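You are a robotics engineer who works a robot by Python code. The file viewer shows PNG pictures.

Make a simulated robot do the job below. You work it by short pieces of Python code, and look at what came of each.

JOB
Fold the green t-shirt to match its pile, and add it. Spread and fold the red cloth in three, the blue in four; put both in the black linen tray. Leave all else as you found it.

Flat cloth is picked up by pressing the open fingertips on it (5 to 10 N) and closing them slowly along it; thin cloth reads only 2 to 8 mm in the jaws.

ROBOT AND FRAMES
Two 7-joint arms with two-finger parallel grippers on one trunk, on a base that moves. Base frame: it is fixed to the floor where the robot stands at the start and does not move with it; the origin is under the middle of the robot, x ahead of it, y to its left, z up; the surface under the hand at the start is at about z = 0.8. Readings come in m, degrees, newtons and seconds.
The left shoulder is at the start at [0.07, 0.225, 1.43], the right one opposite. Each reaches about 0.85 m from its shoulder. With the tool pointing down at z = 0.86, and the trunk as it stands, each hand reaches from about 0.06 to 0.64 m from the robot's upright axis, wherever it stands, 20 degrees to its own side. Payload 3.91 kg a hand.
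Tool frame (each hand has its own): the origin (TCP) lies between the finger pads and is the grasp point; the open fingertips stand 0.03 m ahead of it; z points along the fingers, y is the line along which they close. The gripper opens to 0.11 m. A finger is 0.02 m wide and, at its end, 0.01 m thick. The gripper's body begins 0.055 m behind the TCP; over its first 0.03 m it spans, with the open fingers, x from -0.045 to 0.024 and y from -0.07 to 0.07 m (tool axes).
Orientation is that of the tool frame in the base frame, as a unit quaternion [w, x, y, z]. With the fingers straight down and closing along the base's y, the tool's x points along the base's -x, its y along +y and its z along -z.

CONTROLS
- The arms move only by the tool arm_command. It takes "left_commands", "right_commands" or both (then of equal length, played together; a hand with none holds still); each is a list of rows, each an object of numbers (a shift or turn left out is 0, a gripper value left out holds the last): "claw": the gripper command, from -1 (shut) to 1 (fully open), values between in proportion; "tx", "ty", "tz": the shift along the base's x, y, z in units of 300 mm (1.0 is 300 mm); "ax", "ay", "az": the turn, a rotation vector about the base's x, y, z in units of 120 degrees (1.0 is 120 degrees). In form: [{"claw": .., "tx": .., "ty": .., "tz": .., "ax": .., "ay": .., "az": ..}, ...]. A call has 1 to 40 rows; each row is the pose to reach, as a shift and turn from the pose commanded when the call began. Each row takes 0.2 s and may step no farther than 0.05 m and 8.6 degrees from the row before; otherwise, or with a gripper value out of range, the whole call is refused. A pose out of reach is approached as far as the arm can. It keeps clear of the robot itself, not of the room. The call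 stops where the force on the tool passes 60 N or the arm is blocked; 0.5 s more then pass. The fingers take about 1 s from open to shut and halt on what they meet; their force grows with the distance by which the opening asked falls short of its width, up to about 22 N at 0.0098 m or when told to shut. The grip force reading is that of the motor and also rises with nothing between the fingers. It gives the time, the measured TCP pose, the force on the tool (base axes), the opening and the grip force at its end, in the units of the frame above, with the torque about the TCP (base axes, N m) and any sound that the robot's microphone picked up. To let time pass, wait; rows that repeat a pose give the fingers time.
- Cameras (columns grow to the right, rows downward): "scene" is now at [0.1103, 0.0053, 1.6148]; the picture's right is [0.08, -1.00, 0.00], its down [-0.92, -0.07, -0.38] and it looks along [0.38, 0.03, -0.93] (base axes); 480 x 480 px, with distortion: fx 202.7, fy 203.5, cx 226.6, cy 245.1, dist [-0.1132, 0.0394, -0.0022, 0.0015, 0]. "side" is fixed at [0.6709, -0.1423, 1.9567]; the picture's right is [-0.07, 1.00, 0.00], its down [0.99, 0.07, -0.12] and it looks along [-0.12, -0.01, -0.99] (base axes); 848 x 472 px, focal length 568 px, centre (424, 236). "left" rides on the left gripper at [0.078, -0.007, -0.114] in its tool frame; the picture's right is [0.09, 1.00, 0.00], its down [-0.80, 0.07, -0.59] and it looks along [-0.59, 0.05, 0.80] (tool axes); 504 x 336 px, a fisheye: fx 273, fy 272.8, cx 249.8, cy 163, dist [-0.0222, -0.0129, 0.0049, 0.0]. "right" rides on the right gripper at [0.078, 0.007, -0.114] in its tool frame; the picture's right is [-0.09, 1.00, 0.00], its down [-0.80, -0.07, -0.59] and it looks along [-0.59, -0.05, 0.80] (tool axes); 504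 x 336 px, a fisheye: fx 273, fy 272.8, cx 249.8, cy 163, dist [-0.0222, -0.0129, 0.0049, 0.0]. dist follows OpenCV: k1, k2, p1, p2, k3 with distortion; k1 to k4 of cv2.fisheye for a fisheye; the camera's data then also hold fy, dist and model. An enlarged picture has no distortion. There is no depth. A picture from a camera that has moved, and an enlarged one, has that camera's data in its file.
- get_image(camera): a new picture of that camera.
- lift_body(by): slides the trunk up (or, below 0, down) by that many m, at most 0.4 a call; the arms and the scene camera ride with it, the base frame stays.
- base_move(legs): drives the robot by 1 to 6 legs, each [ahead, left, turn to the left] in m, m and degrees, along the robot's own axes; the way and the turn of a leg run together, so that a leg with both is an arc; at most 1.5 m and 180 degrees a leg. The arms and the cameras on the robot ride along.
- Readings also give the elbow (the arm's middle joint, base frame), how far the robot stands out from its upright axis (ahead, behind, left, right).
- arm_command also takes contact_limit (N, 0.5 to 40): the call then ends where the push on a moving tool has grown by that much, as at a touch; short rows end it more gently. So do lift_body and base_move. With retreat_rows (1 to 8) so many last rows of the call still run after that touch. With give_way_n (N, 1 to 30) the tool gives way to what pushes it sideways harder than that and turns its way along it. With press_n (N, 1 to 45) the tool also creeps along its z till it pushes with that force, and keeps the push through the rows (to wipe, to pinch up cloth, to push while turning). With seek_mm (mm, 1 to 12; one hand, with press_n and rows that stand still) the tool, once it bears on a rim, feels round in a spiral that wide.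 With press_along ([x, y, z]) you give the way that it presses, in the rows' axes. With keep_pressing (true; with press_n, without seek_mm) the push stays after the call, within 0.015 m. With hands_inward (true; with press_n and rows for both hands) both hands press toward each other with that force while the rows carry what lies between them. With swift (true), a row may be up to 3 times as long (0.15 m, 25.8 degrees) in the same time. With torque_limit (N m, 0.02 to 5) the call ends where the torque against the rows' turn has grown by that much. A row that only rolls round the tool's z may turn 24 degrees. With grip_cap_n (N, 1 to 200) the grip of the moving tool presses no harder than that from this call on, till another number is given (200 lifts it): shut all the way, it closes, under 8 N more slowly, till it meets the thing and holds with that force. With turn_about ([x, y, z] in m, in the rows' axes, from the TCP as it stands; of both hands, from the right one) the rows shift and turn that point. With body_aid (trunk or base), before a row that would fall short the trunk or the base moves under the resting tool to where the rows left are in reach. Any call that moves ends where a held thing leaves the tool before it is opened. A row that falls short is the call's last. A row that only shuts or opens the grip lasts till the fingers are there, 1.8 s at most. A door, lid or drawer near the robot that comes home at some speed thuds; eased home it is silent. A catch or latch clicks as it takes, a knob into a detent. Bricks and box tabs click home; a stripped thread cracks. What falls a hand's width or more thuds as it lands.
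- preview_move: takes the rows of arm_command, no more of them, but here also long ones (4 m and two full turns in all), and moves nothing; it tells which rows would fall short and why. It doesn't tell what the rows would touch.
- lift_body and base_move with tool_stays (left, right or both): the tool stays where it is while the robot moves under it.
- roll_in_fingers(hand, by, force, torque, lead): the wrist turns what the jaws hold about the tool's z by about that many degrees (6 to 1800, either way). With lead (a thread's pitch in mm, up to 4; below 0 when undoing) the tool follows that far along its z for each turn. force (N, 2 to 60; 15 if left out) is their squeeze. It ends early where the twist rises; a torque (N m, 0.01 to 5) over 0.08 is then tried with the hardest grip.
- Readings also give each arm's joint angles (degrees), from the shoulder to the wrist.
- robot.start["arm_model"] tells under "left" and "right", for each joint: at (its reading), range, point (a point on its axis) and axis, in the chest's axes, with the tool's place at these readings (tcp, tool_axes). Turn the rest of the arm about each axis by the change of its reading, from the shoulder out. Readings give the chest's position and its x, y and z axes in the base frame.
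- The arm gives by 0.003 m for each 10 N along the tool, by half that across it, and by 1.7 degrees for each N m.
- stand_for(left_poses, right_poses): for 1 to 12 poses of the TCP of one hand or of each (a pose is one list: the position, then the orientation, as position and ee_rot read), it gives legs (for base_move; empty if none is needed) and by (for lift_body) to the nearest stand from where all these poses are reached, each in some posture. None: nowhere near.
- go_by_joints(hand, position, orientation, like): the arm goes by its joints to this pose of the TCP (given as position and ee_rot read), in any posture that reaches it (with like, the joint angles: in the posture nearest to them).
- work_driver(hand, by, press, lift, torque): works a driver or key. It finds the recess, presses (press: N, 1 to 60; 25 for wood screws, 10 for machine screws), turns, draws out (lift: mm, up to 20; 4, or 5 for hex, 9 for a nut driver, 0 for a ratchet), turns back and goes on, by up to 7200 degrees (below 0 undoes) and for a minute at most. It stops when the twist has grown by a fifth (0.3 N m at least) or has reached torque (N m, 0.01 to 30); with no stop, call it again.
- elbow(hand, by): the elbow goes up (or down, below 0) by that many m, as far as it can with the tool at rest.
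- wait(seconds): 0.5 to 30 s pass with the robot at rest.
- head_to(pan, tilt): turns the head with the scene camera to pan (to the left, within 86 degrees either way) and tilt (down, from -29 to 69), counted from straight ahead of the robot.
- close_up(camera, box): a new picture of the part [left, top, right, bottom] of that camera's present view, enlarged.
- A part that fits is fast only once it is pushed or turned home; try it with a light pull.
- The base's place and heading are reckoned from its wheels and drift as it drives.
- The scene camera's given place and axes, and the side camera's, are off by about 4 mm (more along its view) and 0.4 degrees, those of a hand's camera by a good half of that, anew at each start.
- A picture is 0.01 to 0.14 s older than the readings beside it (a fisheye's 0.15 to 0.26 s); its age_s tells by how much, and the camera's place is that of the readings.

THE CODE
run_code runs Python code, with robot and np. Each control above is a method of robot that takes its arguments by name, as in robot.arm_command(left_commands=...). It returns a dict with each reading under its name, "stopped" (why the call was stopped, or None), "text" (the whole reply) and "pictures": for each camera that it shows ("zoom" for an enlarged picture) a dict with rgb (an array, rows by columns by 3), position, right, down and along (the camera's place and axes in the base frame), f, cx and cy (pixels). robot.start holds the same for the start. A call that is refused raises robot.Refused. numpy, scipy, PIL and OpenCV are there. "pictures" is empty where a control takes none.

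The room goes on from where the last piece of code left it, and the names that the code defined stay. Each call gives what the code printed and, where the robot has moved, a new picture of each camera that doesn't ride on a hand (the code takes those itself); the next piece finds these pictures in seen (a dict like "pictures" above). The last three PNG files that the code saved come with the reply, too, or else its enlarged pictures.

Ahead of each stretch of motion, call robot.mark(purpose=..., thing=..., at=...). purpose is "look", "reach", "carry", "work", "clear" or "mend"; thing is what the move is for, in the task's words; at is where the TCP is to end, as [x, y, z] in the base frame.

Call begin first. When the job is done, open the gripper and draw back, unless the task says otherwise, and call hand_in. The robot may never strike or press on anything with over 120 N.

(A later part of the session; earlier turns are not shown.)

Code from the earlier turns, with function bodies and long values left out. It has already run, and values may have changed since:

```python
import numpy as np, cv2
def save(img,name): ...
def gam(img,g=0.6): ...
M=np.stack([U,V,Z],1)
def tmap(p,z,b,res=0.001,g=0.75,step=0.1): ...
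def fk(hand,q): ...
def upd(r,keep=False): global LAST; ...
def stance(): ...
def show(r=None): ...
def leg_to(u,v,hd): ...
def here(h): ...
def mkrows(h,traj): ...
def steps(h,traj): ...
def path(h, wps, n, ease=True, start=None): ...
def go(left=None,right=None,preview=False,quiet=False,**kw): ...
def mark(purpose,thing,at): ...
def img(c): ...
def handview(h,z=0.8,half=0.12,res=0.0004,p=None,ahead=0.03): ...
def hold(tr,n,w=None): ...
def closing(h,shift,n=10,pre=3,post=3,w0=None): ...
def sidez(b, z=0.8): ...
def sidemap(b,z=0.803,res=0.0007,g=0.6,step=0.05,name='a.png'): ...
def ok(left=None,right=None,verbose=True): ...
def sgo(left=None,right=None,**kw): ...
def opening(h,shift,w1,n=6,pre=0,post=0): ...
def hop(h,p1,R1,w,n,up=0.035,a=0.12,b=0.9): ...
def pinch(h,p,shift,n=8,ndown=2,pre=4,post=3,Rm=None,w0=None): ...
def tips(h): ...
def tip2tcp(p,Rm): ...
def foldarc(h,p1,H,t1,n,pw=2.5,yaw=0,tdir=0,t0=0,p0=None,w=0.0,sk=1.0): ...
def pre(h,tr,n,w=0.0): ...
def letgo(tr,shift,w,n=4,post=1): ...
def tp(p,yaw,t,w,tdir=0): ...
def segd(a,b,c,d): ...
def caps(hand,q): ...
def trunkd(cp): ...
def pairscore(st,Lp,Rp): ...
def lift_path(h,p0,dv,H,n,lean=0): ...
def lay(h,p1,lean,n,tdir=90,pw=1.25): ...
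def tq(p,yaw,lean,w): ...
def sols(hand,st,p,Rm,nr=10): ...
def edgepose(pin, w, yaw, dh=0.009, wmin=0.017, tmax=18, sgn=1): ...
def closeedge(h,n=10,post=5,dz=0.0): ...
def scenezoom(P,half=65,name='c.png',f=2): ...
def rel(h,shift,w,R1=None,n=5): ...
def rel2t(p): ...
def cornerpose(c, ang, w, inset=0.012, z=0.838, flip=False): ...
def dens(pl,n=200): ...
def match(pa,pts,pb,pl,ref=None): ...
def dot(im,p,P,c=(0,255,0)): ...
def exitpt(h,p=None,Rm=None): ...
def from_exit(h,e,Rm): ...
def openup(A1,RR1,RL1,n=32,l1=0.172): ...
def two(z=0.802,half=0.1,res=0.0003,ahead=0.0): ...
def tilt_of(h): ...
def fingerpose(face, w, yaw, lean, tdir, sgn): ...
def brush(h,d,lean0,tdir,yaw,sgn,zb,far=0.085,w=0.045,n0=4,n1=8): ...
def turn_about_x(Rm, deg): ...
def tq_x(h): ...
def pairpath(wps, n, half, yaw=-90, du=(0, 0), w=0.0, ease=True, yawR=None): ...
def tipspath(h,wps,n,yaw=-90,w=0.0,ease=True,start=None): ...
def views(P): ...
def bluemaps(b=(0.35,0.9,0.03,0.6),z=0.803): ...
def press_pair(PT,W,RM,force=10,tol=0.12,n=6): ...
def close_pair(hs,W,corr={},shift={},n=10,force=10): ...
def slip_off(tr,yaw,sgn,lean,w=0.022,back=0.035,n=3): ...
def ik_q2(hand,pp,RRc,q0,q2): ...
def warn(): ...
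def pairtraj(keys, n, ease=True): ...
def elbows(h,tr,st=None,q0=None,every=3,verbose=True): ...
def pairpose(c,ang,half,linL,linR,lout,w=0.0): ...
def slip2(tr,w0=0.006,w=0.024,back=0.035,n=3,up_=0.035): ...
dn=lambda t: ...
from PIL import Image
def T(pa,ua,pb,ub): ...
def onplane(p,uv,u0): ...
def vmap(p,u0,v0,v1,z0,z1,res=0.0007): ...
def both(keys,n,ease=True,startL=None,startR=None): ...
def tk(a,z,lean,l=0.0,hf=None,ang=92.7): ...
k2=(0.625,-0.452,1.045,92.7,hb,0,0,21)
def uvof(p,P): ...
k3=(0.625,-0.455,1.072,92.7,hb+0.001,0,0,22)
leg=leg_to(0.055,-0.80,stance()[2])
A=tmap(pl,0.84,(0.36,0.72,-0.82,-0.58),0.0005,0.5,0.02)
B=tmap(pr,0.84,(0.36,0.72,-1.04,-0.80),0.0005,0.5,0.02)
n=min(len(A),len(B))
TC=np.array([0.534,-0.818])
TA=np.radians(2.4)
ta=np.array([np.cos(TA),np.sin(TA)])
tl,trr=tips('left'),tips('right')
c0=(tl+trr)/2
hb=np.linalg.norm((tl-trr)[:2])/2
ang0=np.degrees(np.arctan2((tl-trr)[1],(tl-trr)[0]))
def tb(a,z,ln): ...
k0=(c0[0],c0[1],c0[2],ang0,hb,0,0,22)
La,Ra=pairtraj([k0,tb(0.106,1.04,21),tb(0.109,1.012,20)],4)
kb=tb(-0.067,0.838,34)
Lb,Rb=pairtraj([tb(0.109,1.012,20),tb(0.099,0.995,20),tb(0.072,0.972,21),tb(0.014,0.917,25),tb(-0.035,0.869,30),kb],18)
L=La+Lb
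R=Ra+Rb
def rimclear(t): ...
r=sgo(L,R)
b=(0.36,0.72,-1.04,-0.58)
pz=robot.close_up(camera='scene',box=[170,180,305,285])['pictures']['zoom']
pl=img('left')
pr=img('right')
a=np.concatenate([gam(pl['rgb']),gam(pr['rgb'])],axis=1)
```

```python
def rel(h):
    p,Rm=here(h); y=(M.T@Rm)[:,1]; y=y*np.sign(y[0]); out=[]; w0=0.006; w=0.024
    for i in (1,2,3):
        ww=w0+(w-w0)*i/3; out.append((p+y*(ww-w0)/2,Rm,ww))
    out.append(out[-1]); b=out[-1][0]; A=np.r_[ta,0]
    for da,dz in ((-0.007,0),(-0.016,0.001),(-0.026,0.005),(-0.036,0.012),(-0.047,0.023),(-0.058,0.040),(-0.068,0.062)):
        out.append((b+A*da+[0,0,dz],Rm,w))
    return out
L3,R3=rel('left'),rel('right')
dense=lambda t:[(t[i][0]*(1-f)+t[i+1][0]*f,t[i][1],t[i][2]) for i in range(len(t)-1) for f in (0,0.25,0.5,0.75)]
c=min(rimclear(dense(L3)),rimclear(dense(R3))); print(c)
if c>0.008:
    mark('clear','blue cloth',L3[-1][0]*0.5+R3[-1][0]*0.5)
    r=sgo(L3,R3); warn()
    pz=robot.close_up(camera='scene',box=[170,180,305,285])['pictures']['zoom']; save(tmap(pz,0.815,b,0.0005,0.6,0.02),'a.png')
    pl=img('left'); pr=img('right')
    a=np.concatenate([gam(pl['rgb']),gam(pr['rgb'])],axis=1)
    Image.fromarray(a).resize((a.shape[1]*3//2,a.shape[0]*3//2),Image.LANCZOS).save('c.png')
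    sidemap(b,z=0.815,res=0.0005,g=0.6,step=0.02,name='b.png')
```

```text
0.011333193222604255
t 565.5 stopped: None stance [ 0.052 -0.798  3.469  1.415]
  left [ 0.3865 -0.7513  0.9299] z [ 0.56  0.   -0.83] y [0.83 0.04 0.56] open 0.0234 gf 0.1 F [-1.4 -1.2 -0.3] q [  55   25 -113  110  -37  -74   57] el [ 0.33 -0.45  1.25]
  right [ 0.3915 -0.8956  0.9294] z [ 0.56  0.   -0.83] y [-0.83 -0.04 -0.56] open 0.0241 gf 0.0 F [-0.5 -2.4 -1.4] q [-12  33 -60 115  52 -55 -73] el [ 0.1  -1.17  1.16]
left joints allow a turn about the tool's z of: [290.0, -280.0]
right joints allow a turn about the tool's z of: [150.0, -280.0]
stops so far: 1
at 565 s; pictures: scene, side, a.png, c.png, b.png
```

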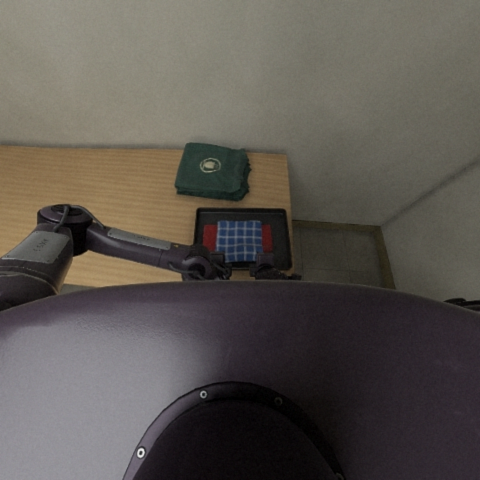

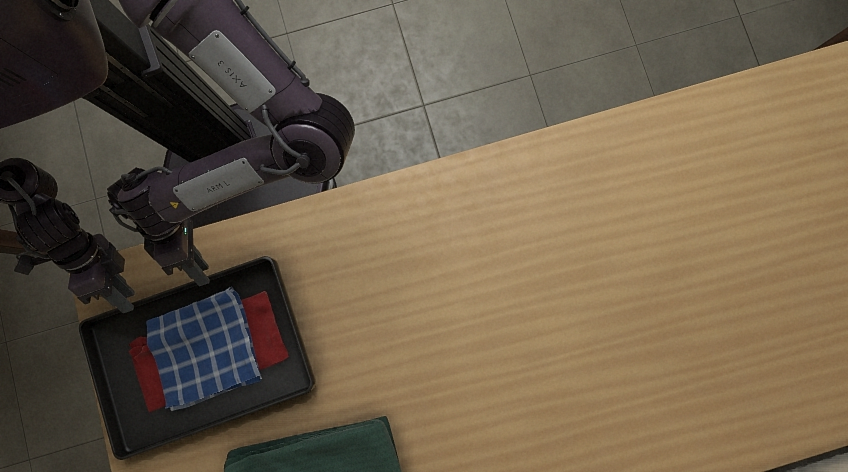

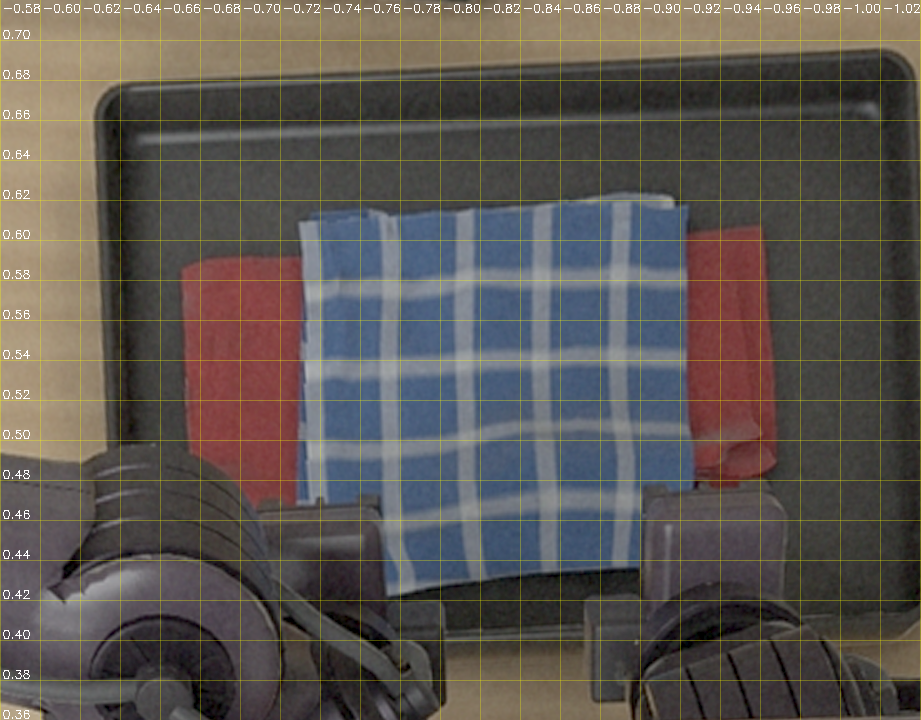

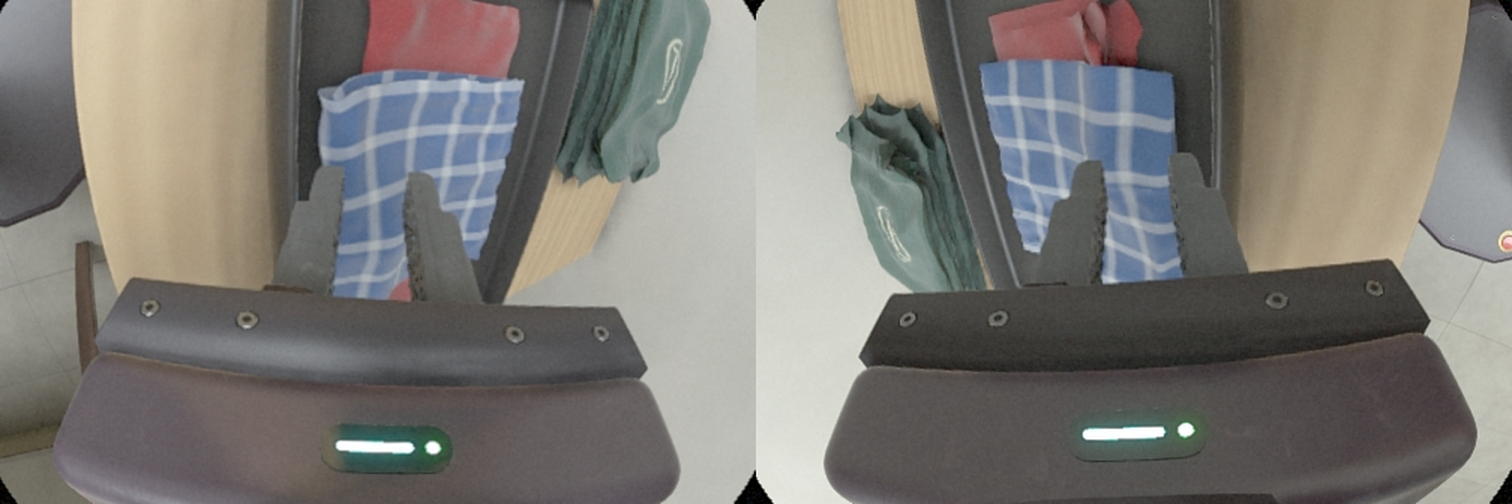

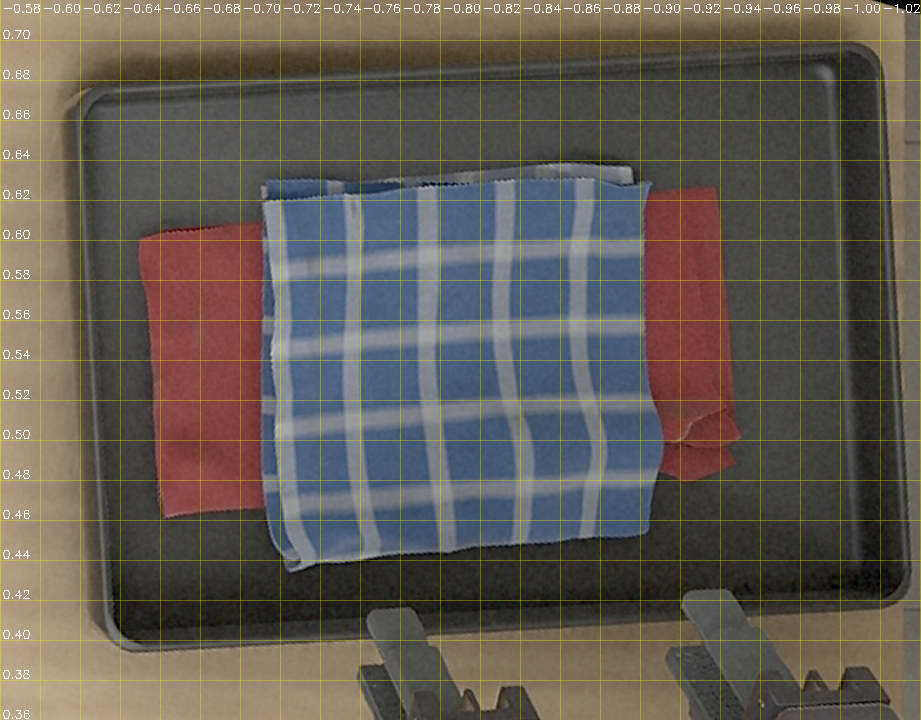

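```python
L=tipspath('left',[(0.405,-0.66,0.99,28)],6,yaw=-87.6,w=0.11)
R=tipspath('right',[(0.42,-0.96,0.99,28)],6,yaw=92.4,w=0.11)
print(ok(L,R),elbows('left',L,verbose=False),elbows('right',R,verbose=False))
mark('clear','hands away from the tray',L[-1][0]*0.5+R[-1][0]*0.5)
r=sgo(L,R); warn()
pz=robot.close_up(camera='scene',box=[160,130,310,285])['pictures']['zoom']; save(np.array(Image.fromarray(gam(pz['rgb'],0.7)).resize((960,960),Image.LANCZOS)),'a.png')
pz=robot.close_up(camera='scene',box=[168,132,258,208])['pictures']['zoom']; save(np.array(Image.fromarray(gam(pz['rgb'],0.6)).resize((960,960),Image.LANCZOS)),'b.png')
pz=robot.close_up(camera='side',box=[60,240,420,472])['pictures']['zoom']; save(gam(pz['rgb'],0.6),'c.png')
```

```text
True (np.float64(0.15530556580246313), array([ 51.2447,  47.0839, -88.4936, 127.3955, -67.2075, -63.2683,
        63.7691])) (np.float64(0.16528095170772783), array([-28.3679,  32.8907, -25.8344, 133.5039,  20.7031, -71.4149,
       -68.3216]))
t 567.3 stopped: None stance [ 0.052 -0.798  3.469  1.415]
  left [ 0.3909 -0.6616  1.0171] z [ 0.47  0.   -0.88] y [0.88 0.04 0.47] open 0.1099 gf 0.0 F [-1.  -0.9 -0.8] q [ 50  47 -87 129 -69 -65  65] el [ 0.27 -0.36  1.27]
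  right [ 0.4059 -0.9618  1.0168] z [ 0.47  0.   -0.88] y [-0.88 -0.04 -0.47] open 0.1095 gf 0.1 F [ 0.  -1.9 -0.4] q [-29  35 -27 135  23 -71 -68] el [ 0.04 -1.19  1.19]
left joints allow a turn about the tool's z of: [280.0, -310.0]
right joints allow a turn about the tool's z of: [110.0, -250.0]
stops so far: 1
at 567 s; pictures: scene, side, a.png, b.png, c.png
```

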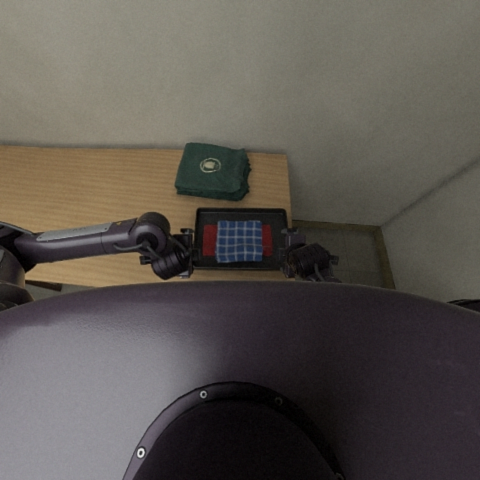

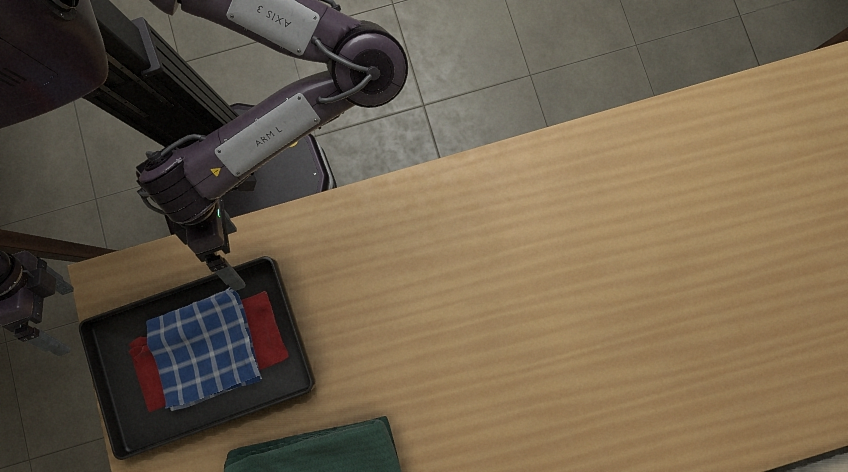

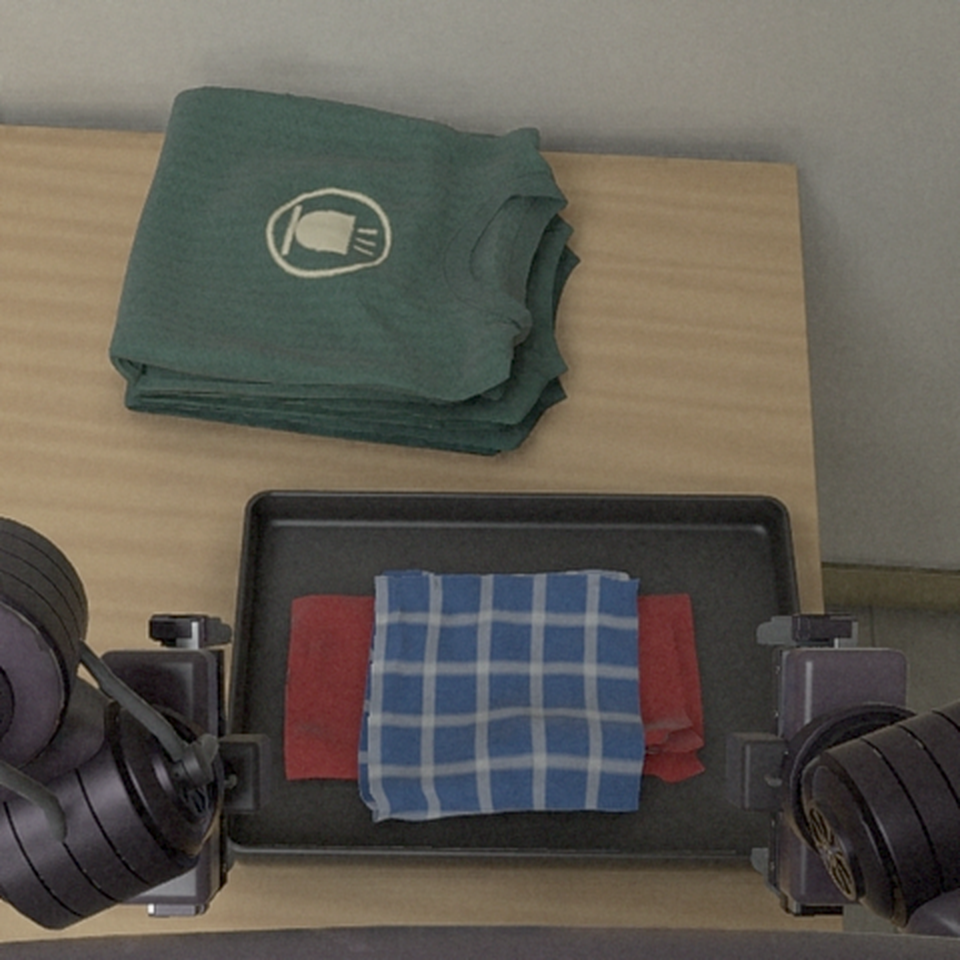

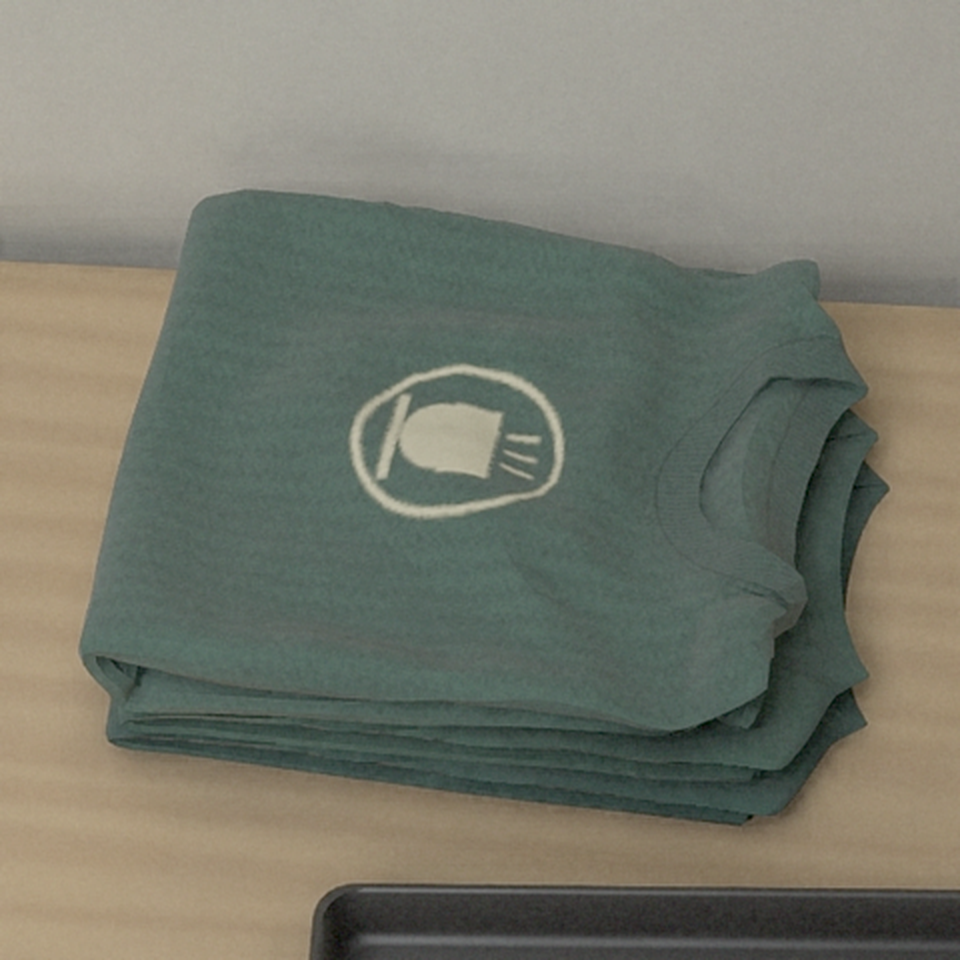

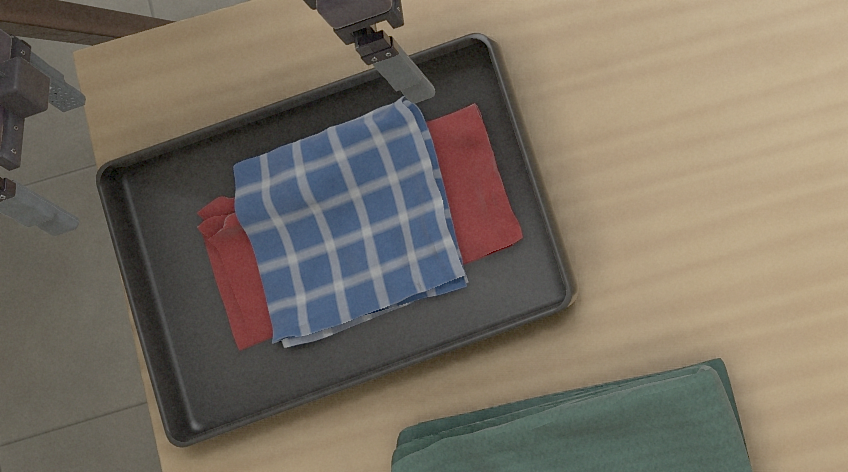

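Request:
hand_in()

```text
Handed in.
```

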